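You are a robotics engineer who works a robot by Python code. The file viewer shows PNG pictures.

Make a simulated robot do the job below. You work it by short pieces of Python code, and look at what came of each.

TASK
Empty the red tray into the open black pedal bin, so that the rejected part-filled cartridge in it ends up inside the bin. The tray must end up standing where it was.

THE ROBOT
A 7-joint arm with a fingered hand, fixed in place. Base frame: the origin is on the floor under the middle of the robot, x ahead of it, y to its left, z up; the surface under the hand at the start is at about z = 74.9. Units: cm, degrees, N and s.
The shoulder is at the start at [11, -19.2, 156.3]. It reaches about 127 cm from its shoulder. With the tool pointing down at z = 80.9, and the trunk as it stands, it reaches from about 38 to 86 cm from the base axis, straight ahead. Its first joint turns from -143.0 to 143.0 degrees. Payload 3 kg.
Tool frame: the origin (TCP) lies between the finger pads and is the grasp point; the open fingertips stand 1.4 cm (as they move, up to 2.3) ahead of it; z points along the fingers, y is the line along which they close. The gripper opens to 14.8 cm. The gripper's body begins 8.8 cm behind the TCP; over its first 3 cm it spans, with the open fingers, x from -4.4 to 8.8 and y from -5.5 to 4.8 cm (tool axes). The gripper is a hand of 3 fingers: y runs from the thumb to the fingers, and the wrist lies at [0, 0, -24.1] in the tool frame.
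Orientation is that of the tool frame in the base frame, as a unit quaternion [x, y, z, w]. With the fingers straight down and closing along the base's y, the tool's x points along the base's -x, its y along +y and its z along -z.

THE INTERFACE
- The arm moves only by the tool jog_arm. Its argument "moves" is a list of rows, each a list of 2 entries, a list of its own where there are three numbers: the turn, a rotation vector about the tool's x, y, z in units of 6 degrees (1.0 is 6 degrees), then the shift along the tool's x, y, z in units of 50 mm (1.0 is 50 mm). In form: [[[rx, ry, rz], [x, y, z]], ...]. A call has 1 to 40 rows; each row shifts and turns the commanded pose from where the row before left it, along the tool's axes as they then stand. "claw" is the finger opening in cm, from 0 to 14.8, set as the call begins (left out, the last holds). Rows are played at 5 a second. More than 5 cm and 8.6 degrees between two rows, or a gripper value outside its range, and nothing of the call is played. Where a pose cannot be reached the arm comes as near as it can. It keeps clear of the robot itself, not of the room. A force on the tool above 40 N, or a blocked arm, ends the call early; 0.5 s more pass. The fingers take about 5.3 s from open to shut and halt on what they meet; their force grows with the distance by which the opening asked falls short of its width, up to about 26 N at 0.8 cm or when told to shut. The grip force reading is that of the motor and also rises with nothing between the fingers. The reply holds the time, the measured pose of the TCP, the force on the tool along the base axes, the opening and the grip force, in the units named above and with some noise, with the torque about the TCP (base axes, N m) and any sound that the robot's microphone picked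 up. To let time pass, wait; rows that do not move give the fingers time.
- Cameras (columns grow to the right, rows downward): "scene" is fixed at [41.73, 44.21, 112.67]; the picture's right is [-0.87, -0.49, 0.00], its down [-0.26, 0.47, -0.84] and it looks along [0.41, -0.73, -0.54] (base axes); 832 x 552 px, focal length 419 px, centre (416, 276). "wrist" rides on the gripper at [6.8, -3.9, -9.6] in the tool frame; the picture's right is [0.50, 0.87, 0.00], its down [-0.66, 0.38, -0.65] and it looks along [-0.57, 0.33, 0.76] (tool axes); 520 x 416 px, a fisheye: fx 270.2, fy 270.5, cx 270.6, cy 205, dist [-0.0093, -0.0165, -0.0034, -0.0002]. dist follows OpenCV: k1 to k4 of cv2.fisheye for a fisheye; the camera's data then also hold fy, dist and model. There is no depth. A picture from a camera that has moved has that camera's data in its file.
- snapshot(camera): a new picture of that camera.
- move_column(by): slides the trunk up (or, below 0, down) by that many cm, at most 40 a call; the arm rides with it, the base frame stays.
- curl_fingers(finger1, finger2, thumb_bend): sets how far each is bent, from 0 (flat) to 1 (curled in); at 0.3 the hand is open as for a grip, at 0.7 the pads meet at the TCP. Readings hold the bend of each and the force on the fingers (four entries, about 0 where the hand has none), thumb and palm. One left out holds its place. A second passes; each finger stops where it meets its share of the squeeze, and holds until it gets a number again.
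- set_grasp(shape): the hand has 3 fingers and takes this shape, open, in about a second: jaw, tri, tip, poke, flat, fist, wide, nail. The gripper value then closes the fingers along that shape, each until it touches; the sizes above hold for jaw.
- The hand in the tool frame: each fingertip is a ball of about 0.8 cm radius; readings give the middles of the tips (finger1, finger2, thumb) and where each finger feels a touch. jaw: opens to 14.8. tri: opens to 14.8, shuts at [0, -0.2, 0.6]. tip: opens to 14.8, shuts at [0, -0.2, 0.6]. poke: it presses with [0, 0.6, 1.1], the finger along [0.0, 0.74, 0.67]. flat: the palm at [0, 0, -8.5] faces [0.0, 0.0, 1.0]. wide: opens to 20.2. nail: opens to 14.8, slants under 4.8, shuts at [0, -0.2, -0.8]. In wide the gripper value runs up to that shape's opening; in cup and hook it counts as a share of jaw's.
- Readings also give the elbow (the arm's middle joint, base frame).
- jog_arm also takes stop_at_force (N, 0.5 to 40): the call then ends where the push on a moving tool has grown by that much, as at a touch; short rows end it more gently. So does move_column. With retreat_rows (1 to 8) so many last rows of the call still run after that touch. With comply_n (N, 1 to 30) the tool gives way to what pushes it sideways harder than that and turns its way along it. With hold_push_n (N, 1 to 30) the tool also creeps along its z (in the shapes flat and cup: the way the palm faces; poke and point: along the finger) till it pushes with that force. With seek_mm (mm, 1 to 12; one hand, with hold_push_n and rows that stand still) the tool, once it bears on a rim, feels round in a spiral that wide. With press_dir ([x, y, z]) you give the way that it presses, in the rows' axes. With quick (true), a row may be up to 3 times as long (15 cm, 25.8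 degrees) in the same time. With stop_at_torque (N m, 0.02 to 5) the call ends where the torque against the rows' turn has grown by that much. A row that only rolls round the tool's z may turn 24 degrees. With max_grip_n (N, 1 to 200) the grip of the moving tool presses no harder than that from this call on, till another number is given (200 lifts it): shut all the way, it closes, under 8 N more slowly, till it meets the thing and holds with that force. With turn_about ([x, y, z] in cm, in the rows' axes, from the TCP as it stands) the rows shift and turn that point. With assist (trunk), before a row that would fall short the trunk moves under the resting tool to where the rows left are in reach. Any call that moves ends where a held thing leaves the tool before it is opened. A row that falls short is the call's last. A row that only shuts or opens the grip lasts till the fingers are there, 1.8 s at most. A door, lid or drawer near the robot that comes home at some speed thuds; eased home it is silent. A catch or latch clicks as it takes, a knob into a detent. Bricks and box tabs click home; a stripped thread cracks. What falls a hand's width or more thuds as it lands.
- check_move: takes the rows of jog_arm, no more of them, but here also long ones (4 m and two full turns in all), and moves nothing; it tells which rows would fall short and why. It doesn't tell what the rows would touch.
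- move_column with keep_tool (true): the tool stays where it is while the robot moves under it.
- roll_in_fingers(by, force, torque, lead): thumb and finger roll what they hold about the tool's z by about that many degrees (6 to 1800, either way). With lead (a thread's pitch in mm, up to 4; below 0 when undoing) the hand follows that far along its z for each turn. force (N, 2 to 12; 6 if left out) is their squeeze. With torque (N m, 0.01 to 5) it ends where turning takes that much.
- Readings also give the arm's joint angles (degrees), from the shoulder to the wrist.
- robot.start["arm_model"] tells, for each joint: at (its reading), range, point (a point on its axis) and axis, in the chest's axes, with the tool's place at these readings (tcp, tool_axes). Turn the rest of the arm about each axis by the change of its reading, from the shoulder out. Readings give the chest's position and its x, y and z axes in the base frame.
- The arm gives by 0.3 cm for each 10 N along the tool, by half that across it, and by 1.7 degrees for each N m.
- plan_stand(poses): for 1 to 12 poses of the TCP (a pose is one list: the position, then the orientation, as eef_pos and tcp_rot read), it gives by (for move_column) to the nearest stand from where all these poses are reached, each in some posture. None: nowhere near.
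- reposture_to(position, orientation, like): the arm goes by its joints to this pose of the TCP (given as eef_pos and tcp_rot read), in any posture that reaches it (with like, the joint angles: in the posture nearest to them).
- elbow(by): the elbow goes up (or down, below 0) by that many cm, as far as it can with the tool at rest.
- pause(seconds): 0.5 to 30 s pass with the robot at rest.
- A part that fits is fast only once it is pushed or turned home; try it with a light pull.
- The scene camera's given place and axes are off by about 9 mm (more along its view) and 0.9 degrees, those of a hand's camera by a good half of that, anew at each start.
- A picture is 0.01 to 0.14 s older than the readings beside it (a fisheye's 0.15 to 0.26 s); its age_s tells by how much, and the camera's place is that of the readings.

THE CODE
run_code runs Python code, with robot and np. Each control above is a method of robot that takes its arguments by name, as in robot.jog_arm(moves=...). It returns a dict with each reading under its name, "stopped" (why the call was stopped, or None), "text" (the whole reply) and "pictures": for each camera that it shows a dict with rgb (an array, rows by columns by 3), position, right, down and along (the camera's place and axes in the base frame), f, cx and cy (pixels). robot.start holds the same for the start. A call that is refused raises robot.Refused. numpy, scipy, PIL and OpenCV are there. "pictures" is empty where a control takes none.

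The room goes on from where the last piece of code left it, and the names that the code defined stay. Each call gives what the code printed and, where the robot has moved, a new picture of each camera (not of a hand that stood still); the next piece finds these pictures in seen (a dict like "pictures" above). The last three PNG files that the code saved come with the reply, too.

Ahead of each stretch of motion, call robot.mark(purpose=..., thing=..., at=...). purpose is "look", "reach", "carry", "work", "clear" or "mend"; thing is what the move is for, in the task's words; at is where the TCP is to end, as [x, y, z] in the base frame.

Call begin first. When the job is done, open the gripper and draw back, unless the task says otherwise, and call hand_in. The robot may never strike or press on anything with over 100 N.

Request:
begin()

```text
The code runs in /workdir/runs/start0.
time: 0.0
eef_pos: [65.76, -62.36, 94.65]
tcp_rot: [0.001, 1.0, 0.001, -0.001]
contact_force: [-0.7, 0.0, 0.5]
ft_torque: [0.02, 0.0, -0.01]
width: 14.79
finger_force: 0.1
shape: jaw
bend: [0.3, 0.3, 0.3]
finger forces: [0.0, 0.1, 0.0, 0.0, 0.1, 0.1]
fingertips: [[7.15, 4.03, 0.61], [-7.13, 4.2, 0.6], [0.06, -8.28, 0.57]]
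joint angles: [84.3, 37.6, -36.5, -10.5, 25.9, -19.2, -117.2]
elbow: [48.02, -53.02, 140.73]
trunk travel left (down, up): [-68.1, 20.9]
chest position: [0.1, -0.34, 147.78]
chest axes: [[1.0, -0.0004, -0.0015], [0.0004, 1.0, 0.0028], [0.0015, -0.0028, 1.0]]
at 0 s; pictures: scene, wrist
```

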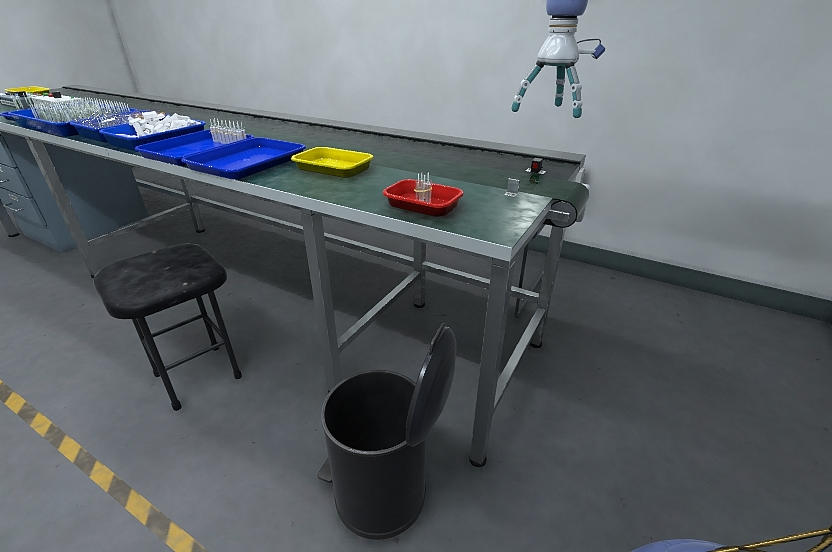

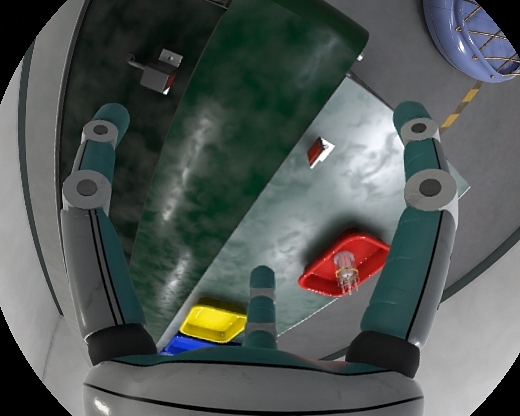

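```python
from PIL import Image
import cv2
s=robot.start
print(s.keys())
for k,v in s['pictures'].items():
    print(k,{a:(b if a!='rgb' else b.shape) for a,b in v.items()})
print(s['arm_model'])
S0=s['pictures']['scene'];W0=s['pictures']['wrist']
def crop(p,box,sc,name):
    im=Image.fromarray(np.asarray(p['rgb']).astype(np.uint8)).crop(box)
    im=im.resize((im.width*sc,im.height*sc),Image.BICUBIC); im.save(name)
crop(S0,(370,155,490,235),9,'a.png')
crop(W0,(285,210,405,310),8,'b.png')
crop(S0,(300,310,480,550),4,'c.png')
```

```text
dict_keys(['stopped', 'text', 'time', 'eef_pos', 'tcp_rot', 'contact_force', 'ft_torque', 'width', 'finger_force', 'shape', 'bend', 'finger forces', 'fingertips', 'joint angles', 'elbow', 'trunk travel left (down, up)', 'chest position', 'chest axes', 'pictures', 'arm_model'])
scene {'position': array([ 41.73,  44.21, 112.67]), 'right': array([-0.8738, -0.4863,  0.    ]), 'down': array([-0.2631,  0.4727, -0.841 ]), 'along': array([ 0.409 , -0.7349, -0.541 ]), 'f': 419.1, 'cx': 416.0, 'cy': 276.0, 'age_s': 0.086, 'rgb': (552, 832, 3)}
wrist {'position': array([ 59.03, -66.09, 104.22]), 'right': array([-0.4991,  0.8666,  0.0013]), 'down': array([0.6563, 0.377 , 0.6536]), 'along': array([ 0.5659,  0.3271, -0.7569]), 'f': 270.2, 'cx': 270.6, 'cy': 205.0, 'fy': 270.5, 'dist': array([-0.0093, -0.0165, -0.0034, -0.0002]), 'model': 'fisheye', 'age_s': 0.188, 'rgb': (416, 520, 3)}
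{'at': [84.35, 37.59, -36.53, -10.55, 25.93, -19.21, -117.17], 'range': [[-141.0, 141.0], [-24.0, 37.0], [-36.0, 36.0], [-17.0, 37.0], [-164.0, 164.0], [-39.0, 39.0], [-172.0, 172.0]], 'point': [[10.77, -18.77, 8.58], [12.03, -31.3, -8.22], [18.04, -43.98, -2.62], [47.69, -52.45, -7.0], [53.67, -55.54, -11.25], [65.49, -61.68, -28.58], [65.5, -61.7, -34.58]], 'axis': [[0.0015, -0.0028, -1.0], [-2.9854, -0.2955, -0.0036], [0.079, -0.7759, -1.8417], [-0.814, -3.6214, 1.4909], [0.7515, -0.3885, -0.5333], [-1.3723, -2.6677, 0.0095], [0.0009, -0.004, -1.0]], 'slides': [False, False, False, False, False, False, False], 'tcp': [65.52, -61.78, -52.65], 'tool_axes': [[-1.0, 0.0009, -0.0009], [0.0009, 1.0, -0.004], [0.0009, -0.004, -1.0]]}
at 0 s; pictures: a.png, b.png, c.png
```

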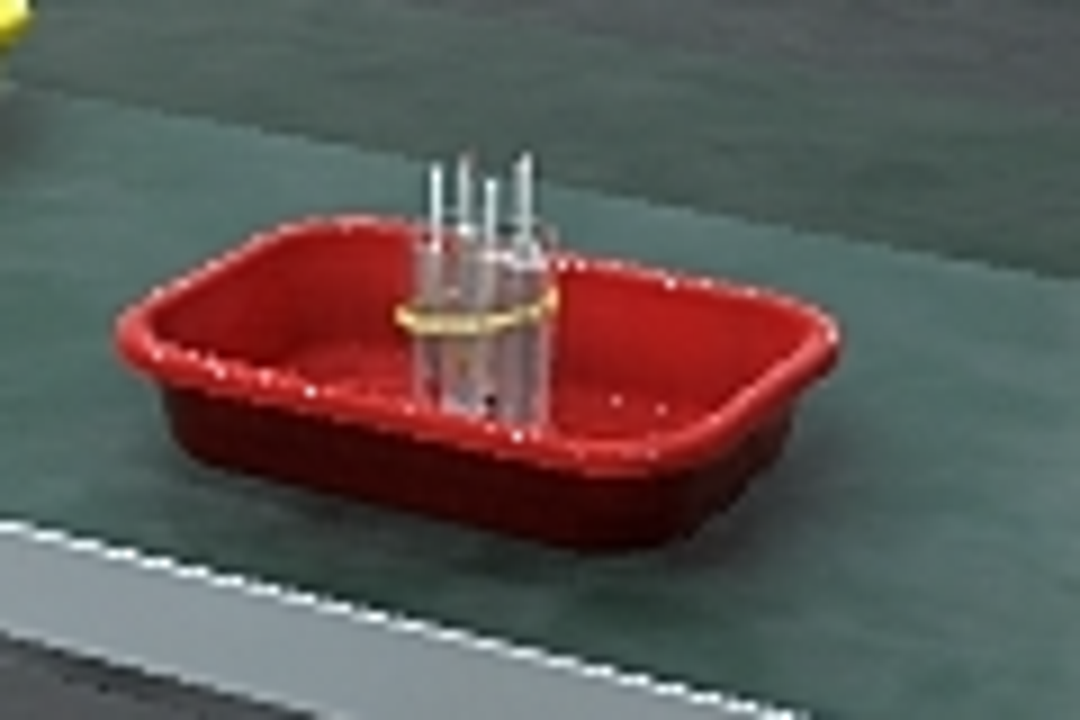

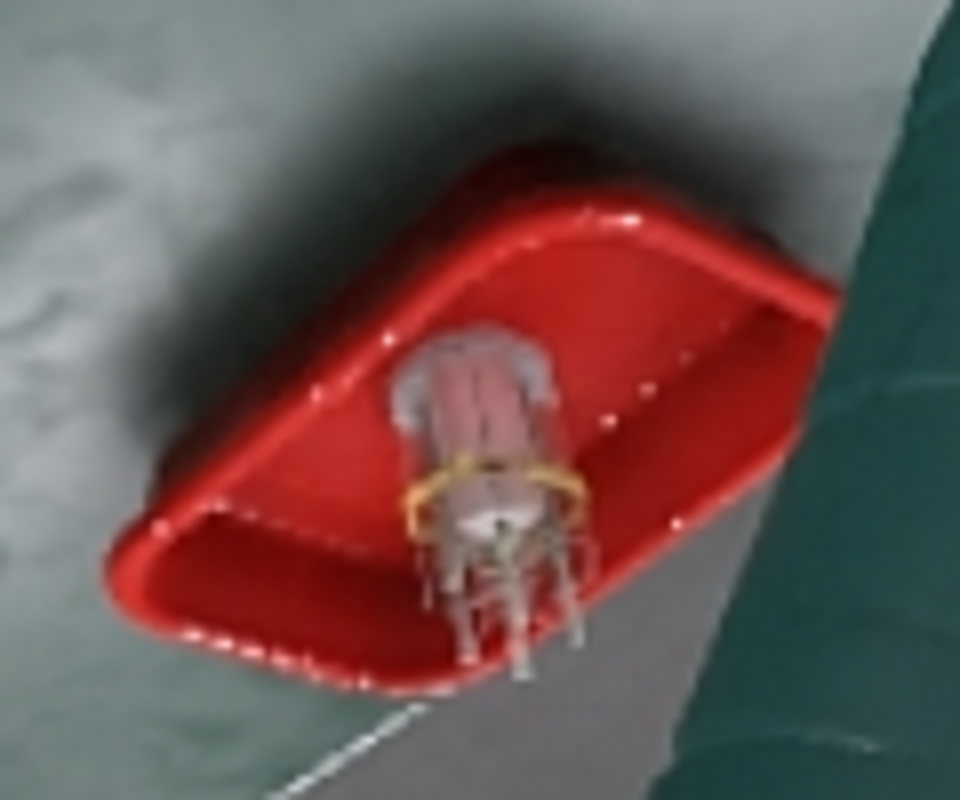

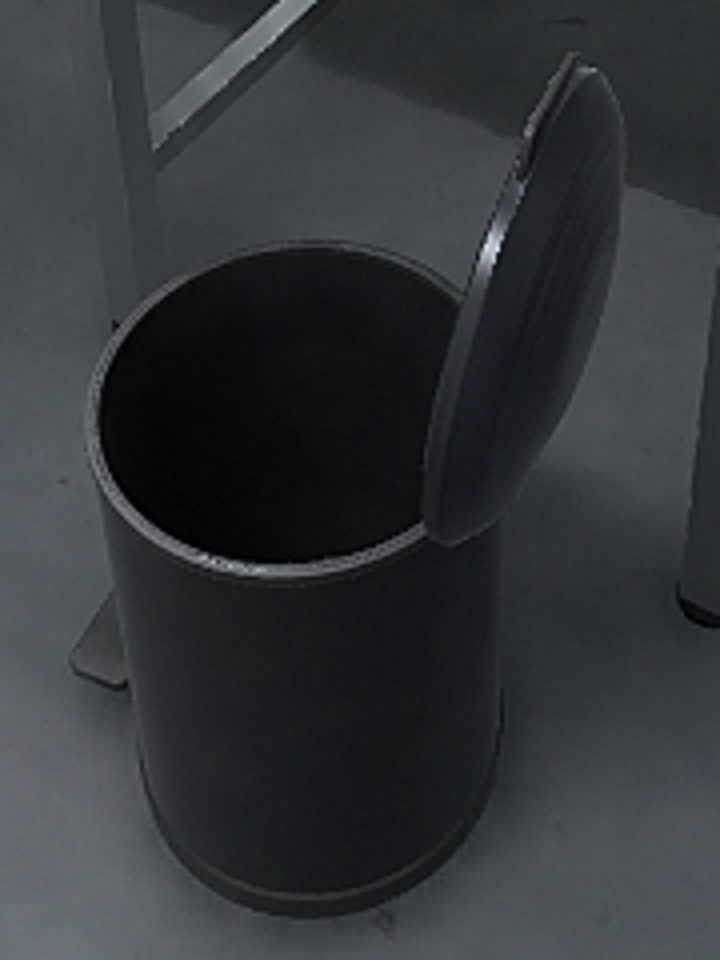

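```python
from scipy.spatial.transform import Rotation as Rot
from scipy.optimize import least_squares
np.set_printoptions(precision=2,suppress=True,linewidth=150)
def axes(p):
    M=np.array([p['right'],p['down'],p['along']],float)
    u,_,vt=np.linalg.svd(M); return u@vt
def ray(p,u,v):
    if p.get('model')=='fisheye':
        x=(u-p['cx'])/p['f'];y=(v-p['cy'])/p['fy'];td=np.hypot(x,y);t=td;k=p['dist']
        for _ in range(30):
            t=td/(1+k[0]*t**2+k[1]*t**4+k[2]*t**6+k[3]*t**8)
        d=np.array([x/td*np.sin(t),y/td*np.sin(t),np.cos(t)])
    else:
        d=np.array([(u-p['cx'])/p['f'],(v-p['cy'])/p['f'],1]);d/=np.linalg.norm(d)
    return np.array(p['position'],float),axes(p).T@d
def proj(p,P):
    P=np.atleast_2d(P).astype(float);c=(P-p['position'])@axes(p).T
    if p.get('model')=='fisheye':
        r=np.hypot(c[:,0],c[:,1]);t=np.arctan2(r,c[:,2]);k=p['dist']
        td=t*(1+k[0]*t**2+k[1]*t**4+k[2]*t**6+k[3]*t**8)
        return np.c_[p['cx']+p['f']*td*c[:,0]/r,p['cy']+p['fy']*td*c[:,1]/r]
    return np.c_[p['cx']+p['f']*c[:,0]/c[:,2],p['cy']+p['f']*c[:,1]/c[:,2]]
def onz(p,u,v,z):
    o,d=ray(p,u,v);return o+d*(z-o[2])/d[2]
def tri(*obs):
    A=np.zeros((3,3));b=np.zeros(3);rs=[]
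    for p,u,v in obs:
        o,d=ray(p,u,v);M=np.eye(3)-np.outer(d,d);A+=M;b+=M@o;rs.append((o,M))
    X=np.linalg.solve(A,b);return X,[round(float(np.linalg.norm(M@(X-o))),2) for o,M in rs]
R0=Rot.from_quat(s['tcp_rot']);P0=np.array(s['eef_pos'])
tips=R0.apply(np.array(s['fingertips']))+P0
print(tips,proj(S0,tips))
crop(S0,(495,60,615,130),9,'a.png')
crop(S0,(480,140,610,280),7,'b.png')
crop(W0,(290,50,490,210),5,'c.png')
print('bench corner',onz(S0,511,249,74.9),onz(S0,551,198,74.9),onz(S0,305,198,74.9),onz(W0,470,188,74.9),onz(W0,348,75,74.9))
for z in (78,79,80):
    print(z,[onz(S0,370+u/9,155+v/9,z) for u,v in [(118,335),(320,215),(838,335),(640,465)]])
    print(z,[onz(W0,285+u/8,210+v/8,z) for u,v in [(430,692),(105,575),(600,195)]])
```

```text
[[ 58.62 -58.31  94.06]
 [ 72.9  -58.17  94.04]
 [ 65.68 -70.64  94.06]] [[575.36 106.86]
 [512.4  101.06]
 [556.37  95.34]]
bench corner [ 59.41 -23.72  74.9 ] [ 59.07 -52.02  74.9 ] [109.45 -23.97  74.9 ] [ 60.91 -26.14  74.9 ] [ 60.35 -55.46  74.9 ]
78 [array([ 91.02, -29.36,  78.  ]), array([ 90.99, -39.16,  78.  ]), array([ 75.52, -37.99,  78.  ]), array([ 76.25, -28.45,  78.  ])]
78 [array([ 92.69, -31.03,  78.  ]), array([ 91.8 , -41.54,  78.  ]), array([ 77.01, -40.38,  78.  ])]
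79 [array([ 89.6 , -27.24,  79.  ]), array([ 89.56, -36.75,  79.  ]), array([ 74.54, -35.62,  79.  ]), array([ 75.26, -26.36,  79.  ])]
79 [array([ 91.4 , -32.37,  79.  ]), array([ 90.55, -42.48,  79.  ]), array([ 76.32, -41.36,  79.  ])]
80 [array([ 88.18, -25.11,  80.  ]), array([ 88.14, -34.35,  80.  ]), array([ 73.57, -33.25,  80.  ]), array([ 74.26, -24.26,  80.  ])]
80 [array([ 90.12, -33.71,  80.  ]), array([ 89.3 , -43.42,  80.  ]), array([ 75.64, -42.34,  80.  ])]
at 0 s; pictures: a.png, b.png, c.png
```

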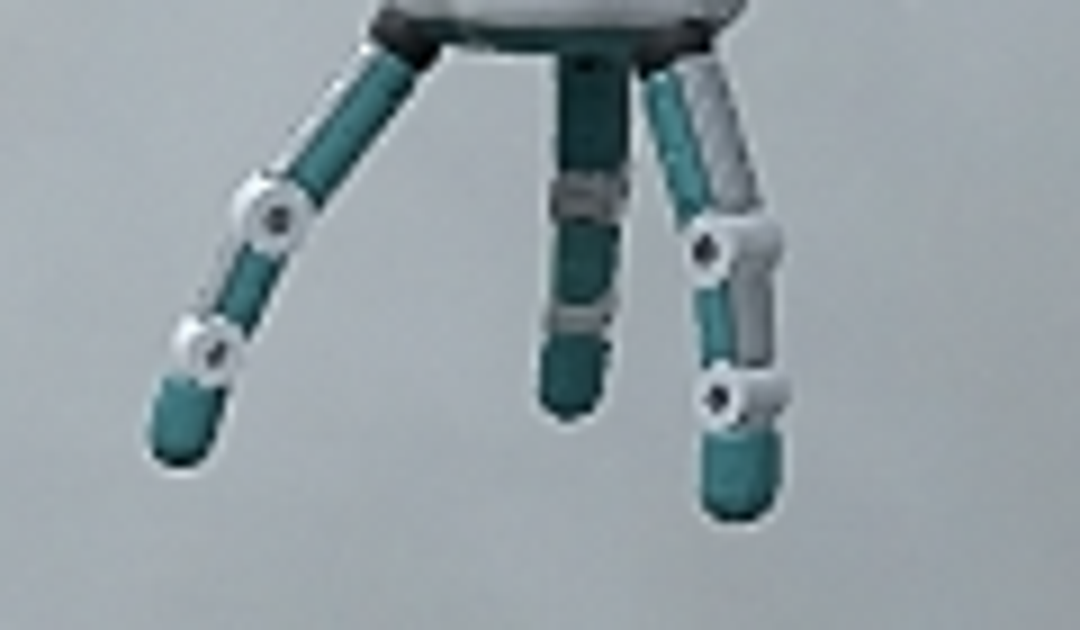

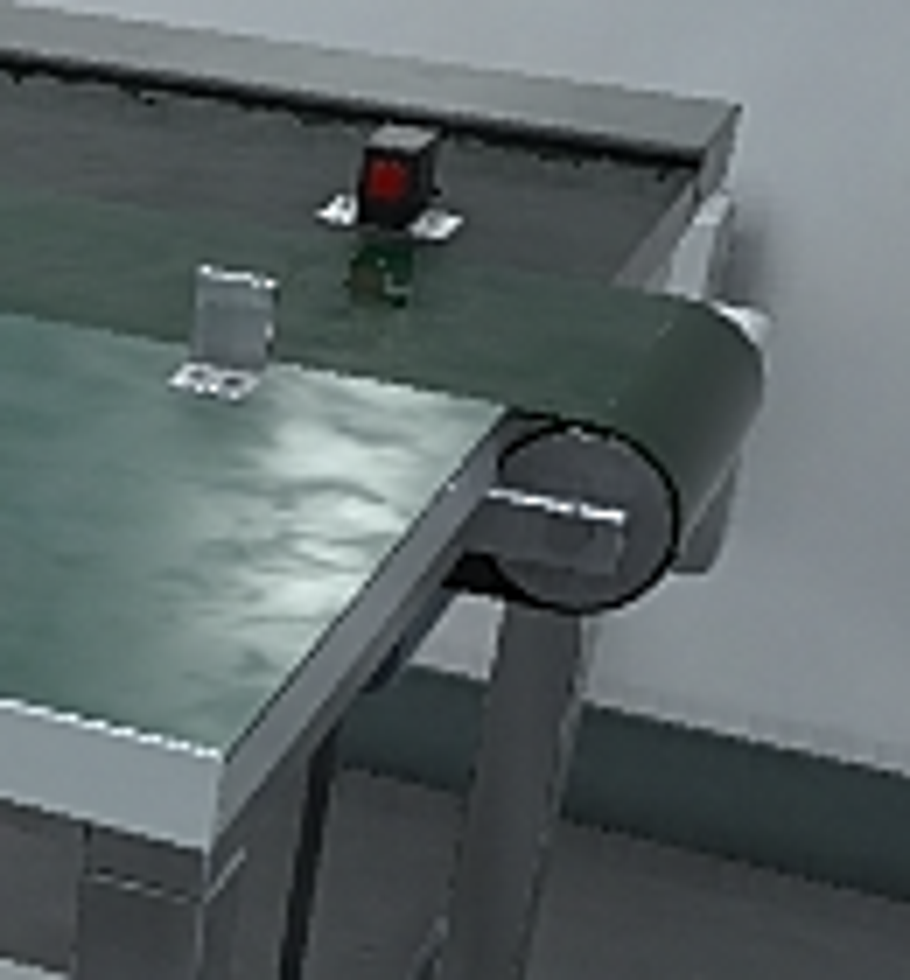

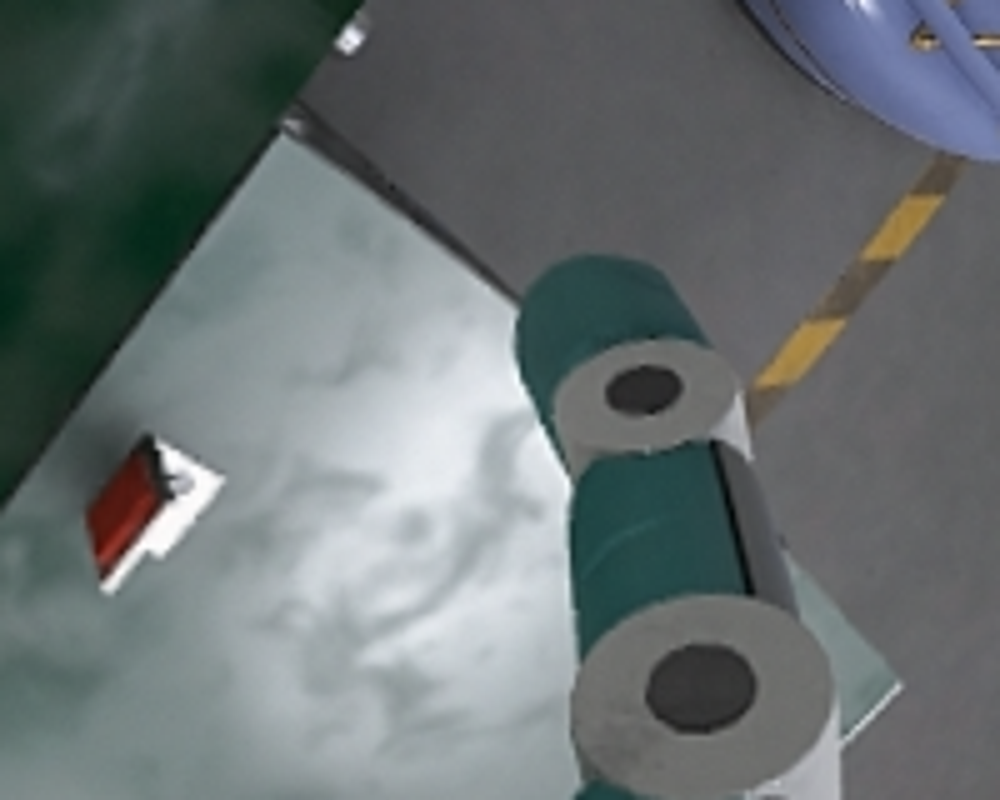

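```python
def snap(cam,n=4):
    ims=[]
    for i in range(n):
        r=robot.snapshot(camera=cam);p=r['pictures'][cam];ims.append(np.asarray(p['rgb'],float))
    p=dict(p);p['rgb']=np.mean(ims,0);return p
S1=snap('scene',3);W1=snap('wrist',2)
def cropg(p,box,sc,name,g=1.0,pts=None,lines=None):
    a=(np.clip(np.asarray(p['rgb'],float)/255,0,1)**g*255).astype(np.uint8)
    im=Image.fromarray(a).crop(box);im=np.array(im.resize((im.width*sc,im.height*sc),Image.BICUBIC))
    if pts is not None:
        for q in pts: cv2.circle(im,(int((q[0]-box[0])*sc),int((q[1]-box[1])*sc)),2,(0,255,255),-1)
    if lines is not None:
        for L in lines:
            cv2.polylines(im,[((np.array(L)-box[:2])*sc).astype(np.int32)],False,(0,255,0),1)
    Image.fromarray(im).save(name)
cropg(S1,(300,310,500,550),5,'a.png',0.6)
cropg(S1,(280,180,580,480),4,'b.png',0.7)
cropg(W1,(0,0,520,416),2,'c.png',0.8,pts=proj(W1,tips))
print(proj(W1,tips))
```

```text
[[427.37 114.9 ]
 [269.53 283.67]
 [107.51 115.52]]
at 0 s; pictures: a.png, b.png, c.png
```

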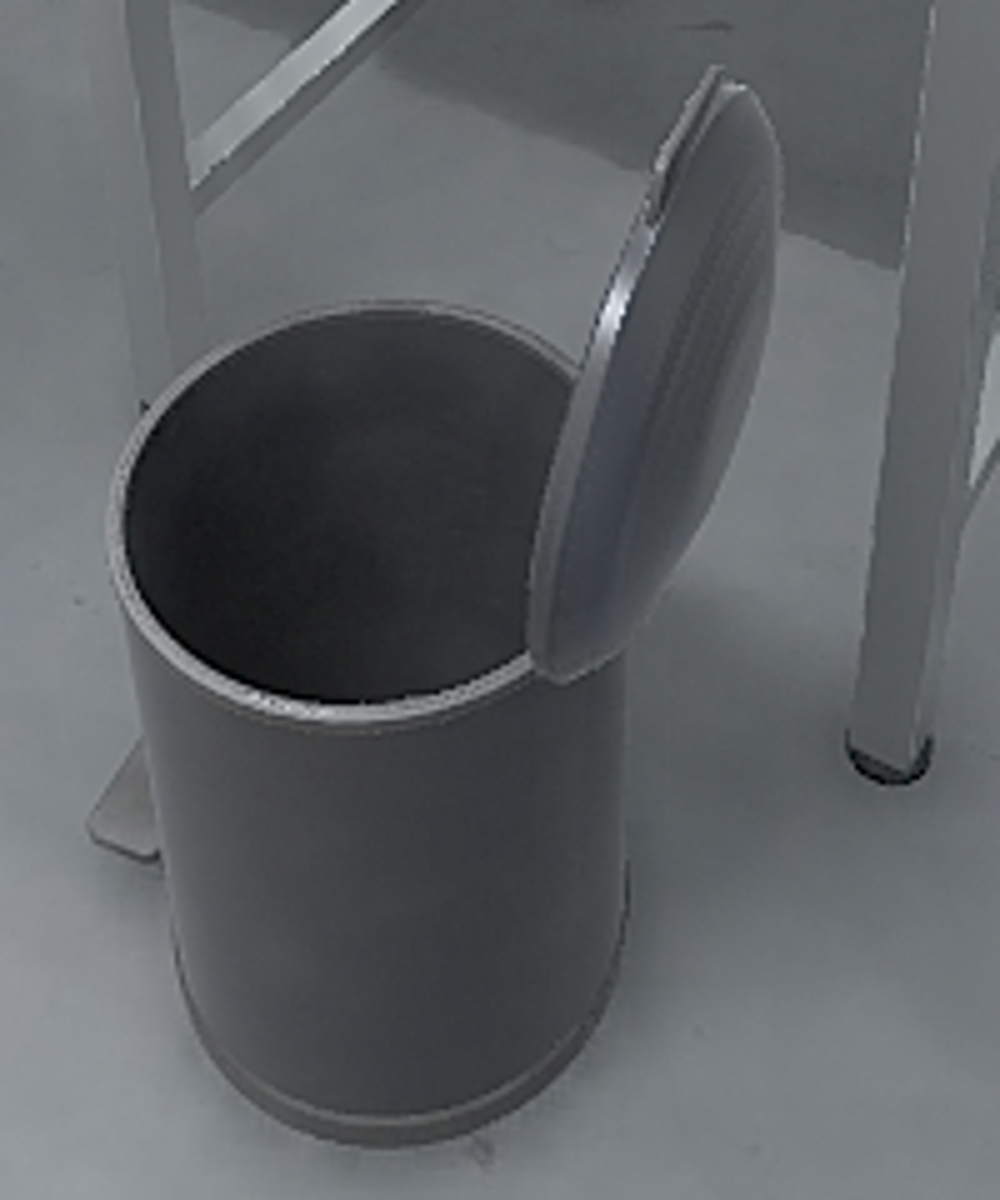

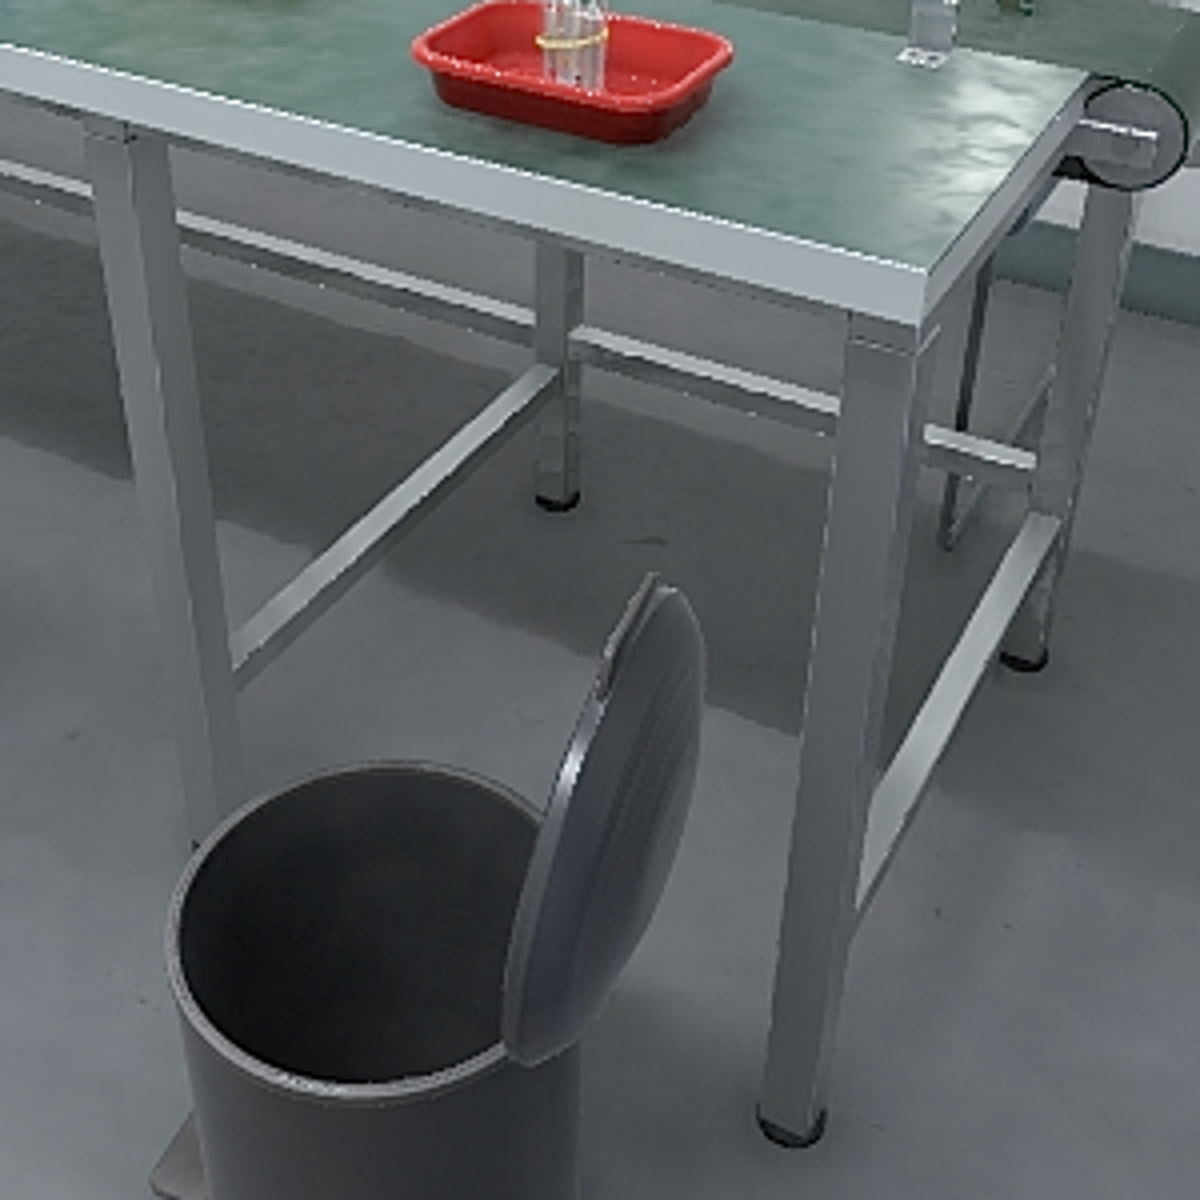

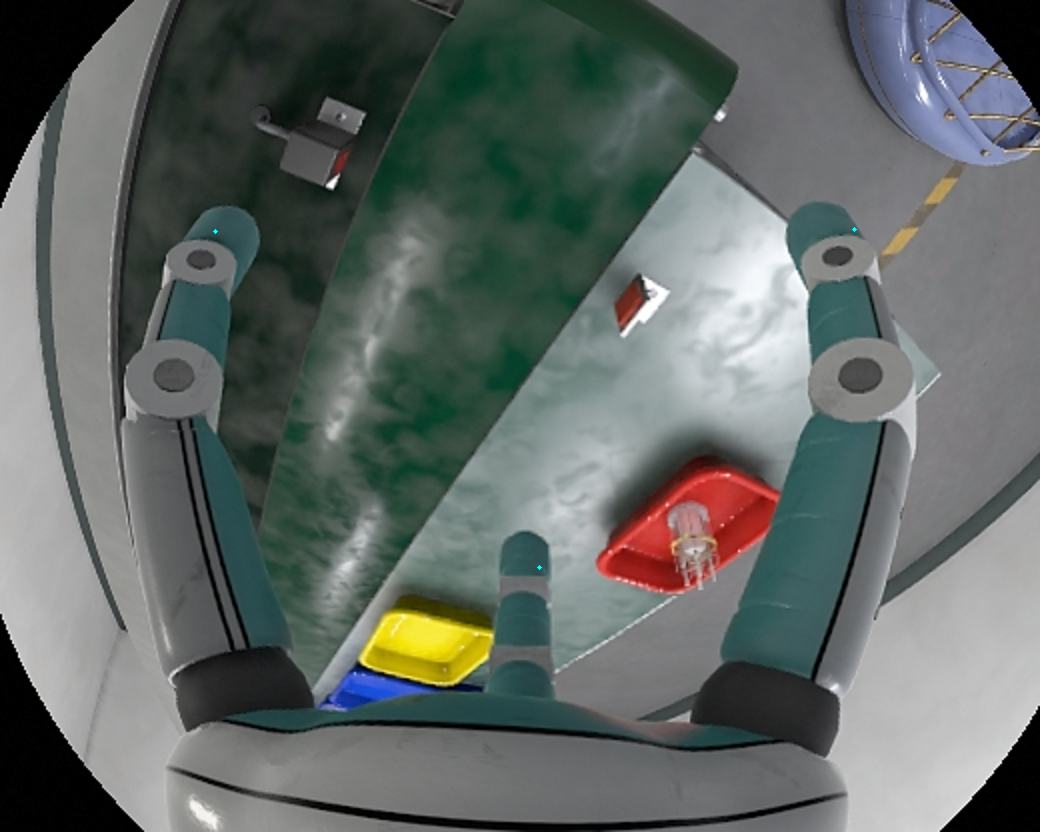

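```python
def corr(p,c):
    q=dict(p);M=axes(p)
    q['position']=np.array(p['position'],float)+M.T@c[:3]
    M2=Rot.from_rotvec(np.radians(c[3:6])).as_matrix()@M
    q['right'],q['down'],q['along']=M2;return q
def redcontour(p,box,sc=6,excl=None,step=12):
    a=np.asarray(p['rgb'],np.float32)[box[1]:box[3],box[0]:box[2]]
    a=cv2.resize(a,None,fx=sc,fy=sc,interpolation=cv2.INTER_CUBIC)
    m=((a[...,0]>1.55*a[...,1]+4)&(a[...,0]>1.5*a[...,2])).astype(np.uint8)
    cs,_=cv2.findContours(m,cv2.RETR_EXTERNAL,cv2.CHAIN_APPROX_NONE)
    c=np.vstack([c for c in cs if cv2.contourArea(c)>30*sc*sc]);h=cv2.convexHull(c);c=c[::step,0]
    c=np.array([q for q in c if cv2.pointPolygonTest(h,(float(q[0]),float(q[1])),True)<sc*1.0])
    c=(c+0.5)/sc+box[:2]
    if excl: c=np.array([q for q in c if not excl(*q)])
    return c
def rrect(a,b,r,n=8):
    o=[]
    for k,(sx,sy) in enumerate([(1,1),(-1,1),(-1,-1),(1,-1)]):
        t=np.linspace(0,np.pi/2,n)+k*np.pi/2
        o.append(np.c_[sx*(a-r)+r*np.cos(t),sy*(b-r)+r*np.sin(t)])
    oo=[]
    for k in range(4):
        oo.append(o[k]);oo.append(np.linspace(o[k][-1],o[(k+1)%4][0],6)[1:-1])
    return np.vstack(oo)
def trayrings(T):
    x,y,yaw,z0,a,b,r,h,ins=T
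    out=[]
    for d,z in [(0.3,h),(0.08,h-0.1),(0,h-0.3),(0.08,h-0.5),(ins,0.25),(ins+0.3,0)]:
        q=rrect(a-d,b-d,max(r-d*0.7,0.3));q=np.c_[q,np.full(len(q),z)]
        out.append(Rot.from_euler('z',yaw,degrees=True).apply(q)+[x,y,z0])
    return out
from scipy.spatial import ConvexHull
def silres(p,P,c):
    E=ConvexHull(proj(p,P)).equations
    return (c@E[:,:2].T+E[:,2]).max(1)
cS=redcontour(S1,(375,170,475,225));cW=redcontour(W1,(290,220,400,305),excl=lambda u,v:u>383 or (335<u<362 and v>280))
shared=[((511.4,247.7),(470.6,187.2),0),((552.4,198.3),(346.6,76.6),0),((519.6,180.3),(324,149.4),None),((508.6,178.3),(311,168),None),((514.7,197),(335.2,146),0.15),((504,194.9),(322,161.6),0.15)]
tS=np.array([(577.2,113.9),(515.1,108.6),(558.2,103.3)]);tW=np.array([(410.5,118),(262.5,278),(113,119.5)])
def res0(x):
    cs,cw,T=x[:6],x[6:12],x[12:21];X=x[21:39].reshape(-1,3)
    S=corr(S1,cs);W=corr(W1,cw)
    r=[cs[:3]/[.5,.5,.8],cs[3:]/.6,cw[:3]/.35,cw[3:]/.4,(proj(S,tips)-tS).ravel()/.7,(proj(W,tips)-tW).ravel()/2,[(T[3]-74.9)/.4]]
    for (a,b,z),P in zip(shared,X):
        r+=[(proj(S,P)[0]-a)/.7,(proj(W,P)[0]-b)/1]
        if z is not None:r.append([(P[2]-T[3]-z)/.1])
    P=np.vstack(trayrings(T))
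    r+=[silres(S,P,cS)/1.5,silres(W,P,cW)/1.5]
    return np.concatenate(r)
x0=np.r_[np.zeros(12),84,-35,0,74.9,8.5,6,2.5,3.5,1.2,np.ravel([onz(W1,*b,75 if z is not None else 78) for a,b,z in shared])]
f=least_squares(res0,x0,loss='soft_l1');X0=f.x
print(f.cost,f.x[:6],f.x[6:12],f.x[12:21],f.x[21:].reshape(-1,3),sep='\n')
CS,CW,T=f.x[:6],f.x[6:12],f.x[12:21]
S=corr(S1,CS);W=corr(W1,CW)
cropg(S,(370,155,490,235),9,'a.png',pts=cS,lines=[proj(S,trayrings(T)[i]) for i in (0,5)])
cropg(W,(285,210,405,310),8,'b.png',pts=cW,lines=[proj(W,trayrings(T)[i]) for i in (0,5)])
top=np.array([(107,530),(125,450),(165,385),(250,328),(380,299),(480,313),(570,360),(130,620),(200,690),(340,727),(450,712),(520,677)])/5+[300,310]
bot=np.array([(180,990),(215,1065),(290,1127),(385,1147),(480,1125),(570,1055),(618,970)])/5+[300,310]
def circ(x,y,z,r):
    t=np.linspace(0,2*np.pi,90);return np.c_[x+r*np.cos(t),y+r*np.sin(t),np.full(90,z)]
g=least_squares(lambda b:np.r_[silres(S,circ(b[0],b[1],b[2],b[3]),top),silres(S,circ(b[0],b[1],0,b[4]),bot),(b[3]-b[4])*3],[75,-8,38,12,12]);B=g.x
print('bin',B,g.cost)
cropg(S,(300,310,500,550),4,'c.png',0.6,lines=[proj(S,circ(*B[:4])),proj(S,circ(B[0],B[1],0,B[4]))])
print('leg foot',onz(S,478,460,0.5),'pedal',onz(S,318,475,2),onz(S,330,481,2),onz(S,328,459,2),'edge',onz(S,280,191,74.9),'stool',onz(S,177,408,0),onz(S,238,376,0))
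```

```text
8.17502123088503
[-0.05  0.15 -0.4  -0.73  0.17  0.58]
[ 0.4   0.12 -0.94 -0.02  0.15  0.09]
[ 84.82 -35.59   0.77  75.18   8.38   6.04   3.12   3.34   1.41]
[[ 60.23 -25.68  75.2 ]
 [ 59.99 -55.29  75.17]
 [ 68.02 -53.62  78.69]
 [ 70.79 -53.5   78.75]
 [ 68.03 -51.11  75.32]
 [ 70.8  -51.19  75.32]]
bin [82.6  -9.17 34.22 12.42 12.43] 1.2327291923886843
leg foot [ 62.63 -31.51   0.5 ] pedal [99.85 -3.58  2.  ] [95.75 -3.86  2.  ] [100.65  -8.91   2.  ] edge [120.46 -26.01  74.9 ] stool [157.95   0.43   0.  ] [152.07 -19.89   0.  ]
at 0 s; pictures: a.png, b.png, c.png
```

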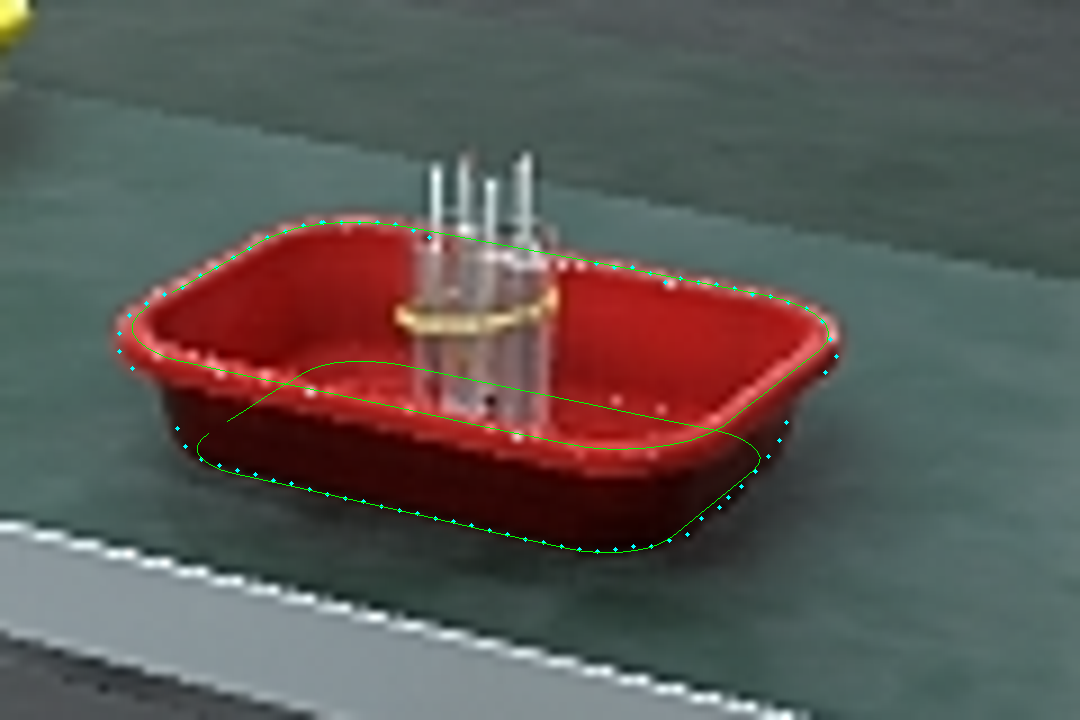

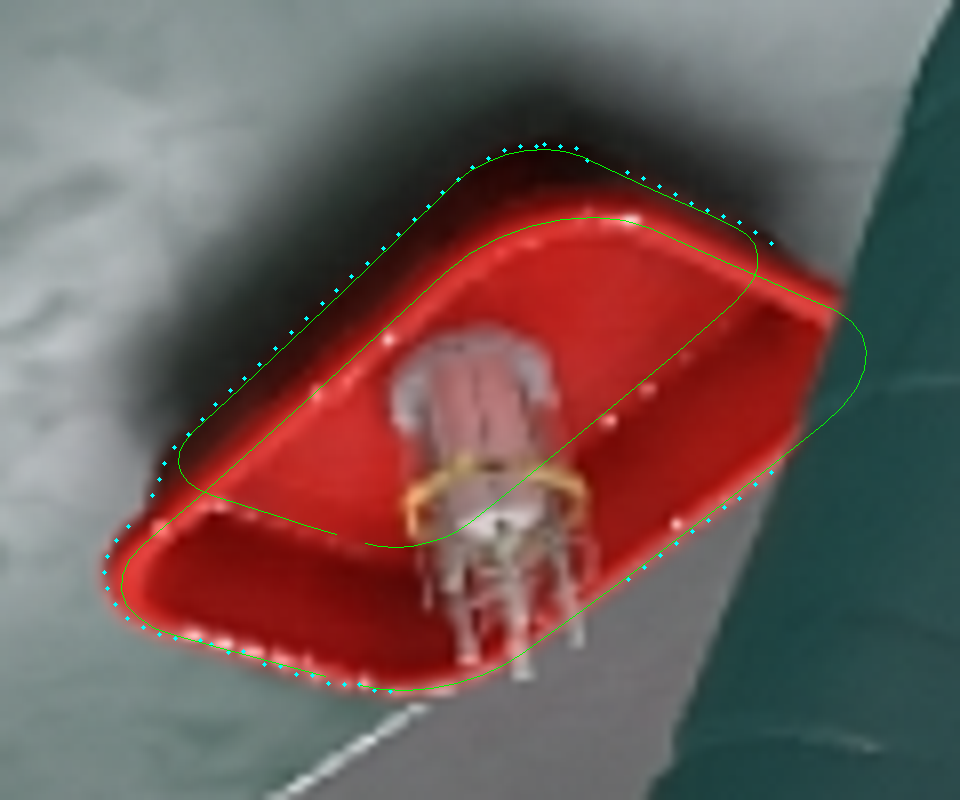

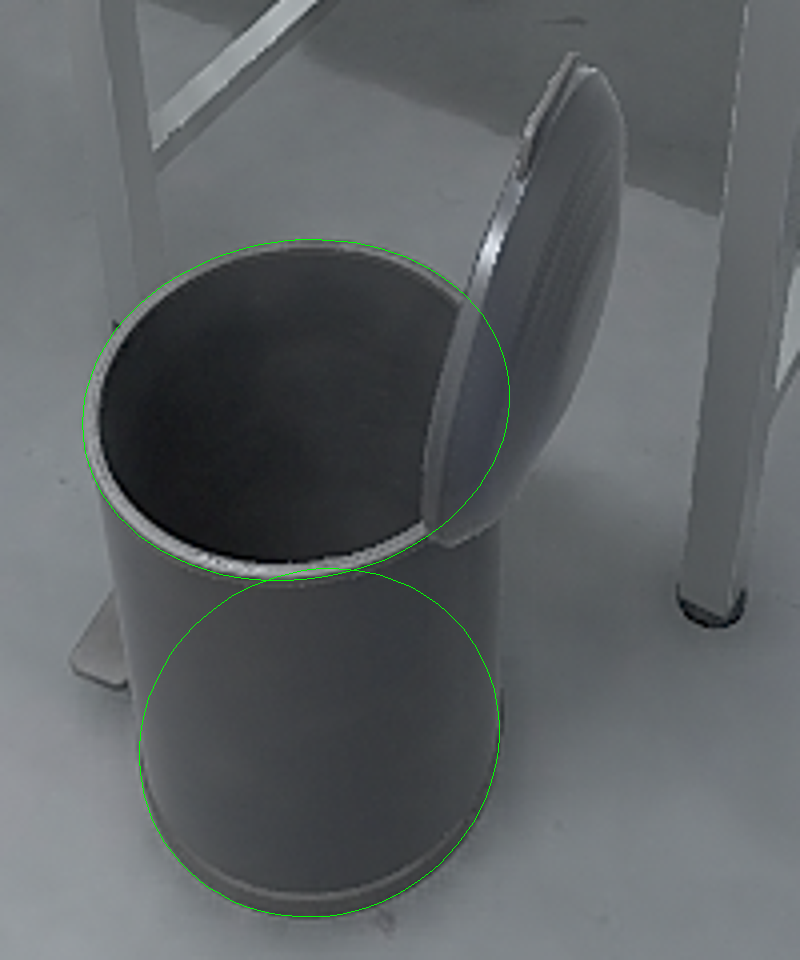

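```python
def Rx(a):return Rot.from_euler('x',a,degrees=True)
def Rz(a):return Rot.from_euler('z',a,degrees=True)
DOWN=Rot.from_quat([0,1,0,0])
def ori(yaw,tilt):return Rz(yaw)*Rx(tilt)*DOWN
def rows(poses,p0,r0):
    out=[]
    for p,r in poses:
        out.append([(np.degrees((r0.inv()*r).as_rotvec())/6).tolist(),(r0.inv().apply(np.array(p,float)-p0)/5).tolist()]);p0,r0=np.array(p,float),r
    return out
# lid
lid=np.array([(715,70),(690,100),(657,165),(625,245),(595,330),(565,420),(538,530),(527,620),(535,665)])/5+[300,310]
def lidc(az,op,rr=12.6):
    t=np.linspace(0,2*np.pi,90);q=np.c_[rr+0.5+rr*np.cos(t),rr*np.sin(t),0*t]
    q=Rot.from_euler('y',-op,degrees=True).apply(q)+[-rr-0.5,0,0]
    return Rz(az).apply(q)+B[:3]
g=least_squares(lambda b:silres(S,lidc(*b),lid),[10,90]);print('lid',g.x,g.cost);LID=lidc(*g.x);print(LID[[0,11,22,45,67]])
print('cart band',tri((S,370+478/9,155+308/9),(W,285+497/8,210+512/8)),'top',tri((S,370+480/9,155+162/9),(W,285+512/8,210+650/8)))
G=np.array([84.7,-40.7,77.3]);RG=ori(0.7,18)
def pl(p,r):return list(map(float,p))+r.as_quat().tolist()
print(robot.plan_stand(poses=[pl(G,RG)])['text'])
for yaw in (0,15,25,35,45):
    ps=[pl([86,-17,50],ori(yaw,18)),pl([86,-16,53],ori(yaw,-40)),pl([85,-10,55],ori(yaw,-72)),pl([83,-5,55],ori(yaw,-102))]
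    print(yaw,robot.plan_stand(poses=ps)['text'])
print(robot.check_move(moves=rows([([84.7,-42.7,95],RG),(G,RG)],P0,R0))['text'])
```

```text
lid [ 7.98 91.63] 4.012501475940732
[[ 68.91 -11.09  59.91]
 [ 67.78  -2.33  56.3 ]
 [ 67.51   1.43  47.54]
 [ 69.68 -11.43  34.73]
 [ 71.01 -23.52  47.54]]
cart band (array([ 84.85, -35.48,  79.08]), [0.01, 0.01]) top (array([ 84.98, -35.78,  82.69]), [0.04, 0.04])
by: -40.0
0 by: None
15 by: -60.0
25 by: -60.0
35 by: -60.0
45 by: -60.0
would fall short: row 2 (row 2: the arm can't take that pose from this posture; short by 9.0 cm and 0.0 degrees; the last pose is in reach with the trunk moved by -10.0 cm; with assist the robot looks for a place from which the rows are in reach)
fingertips at the last pose, as now bent (base frame): [[77.5, -36.6, 78.0], [91.6, -36.4, 78.1], [84.7, -48.2, 74.3]]
at 0 s; pictures: scene, wrist
```

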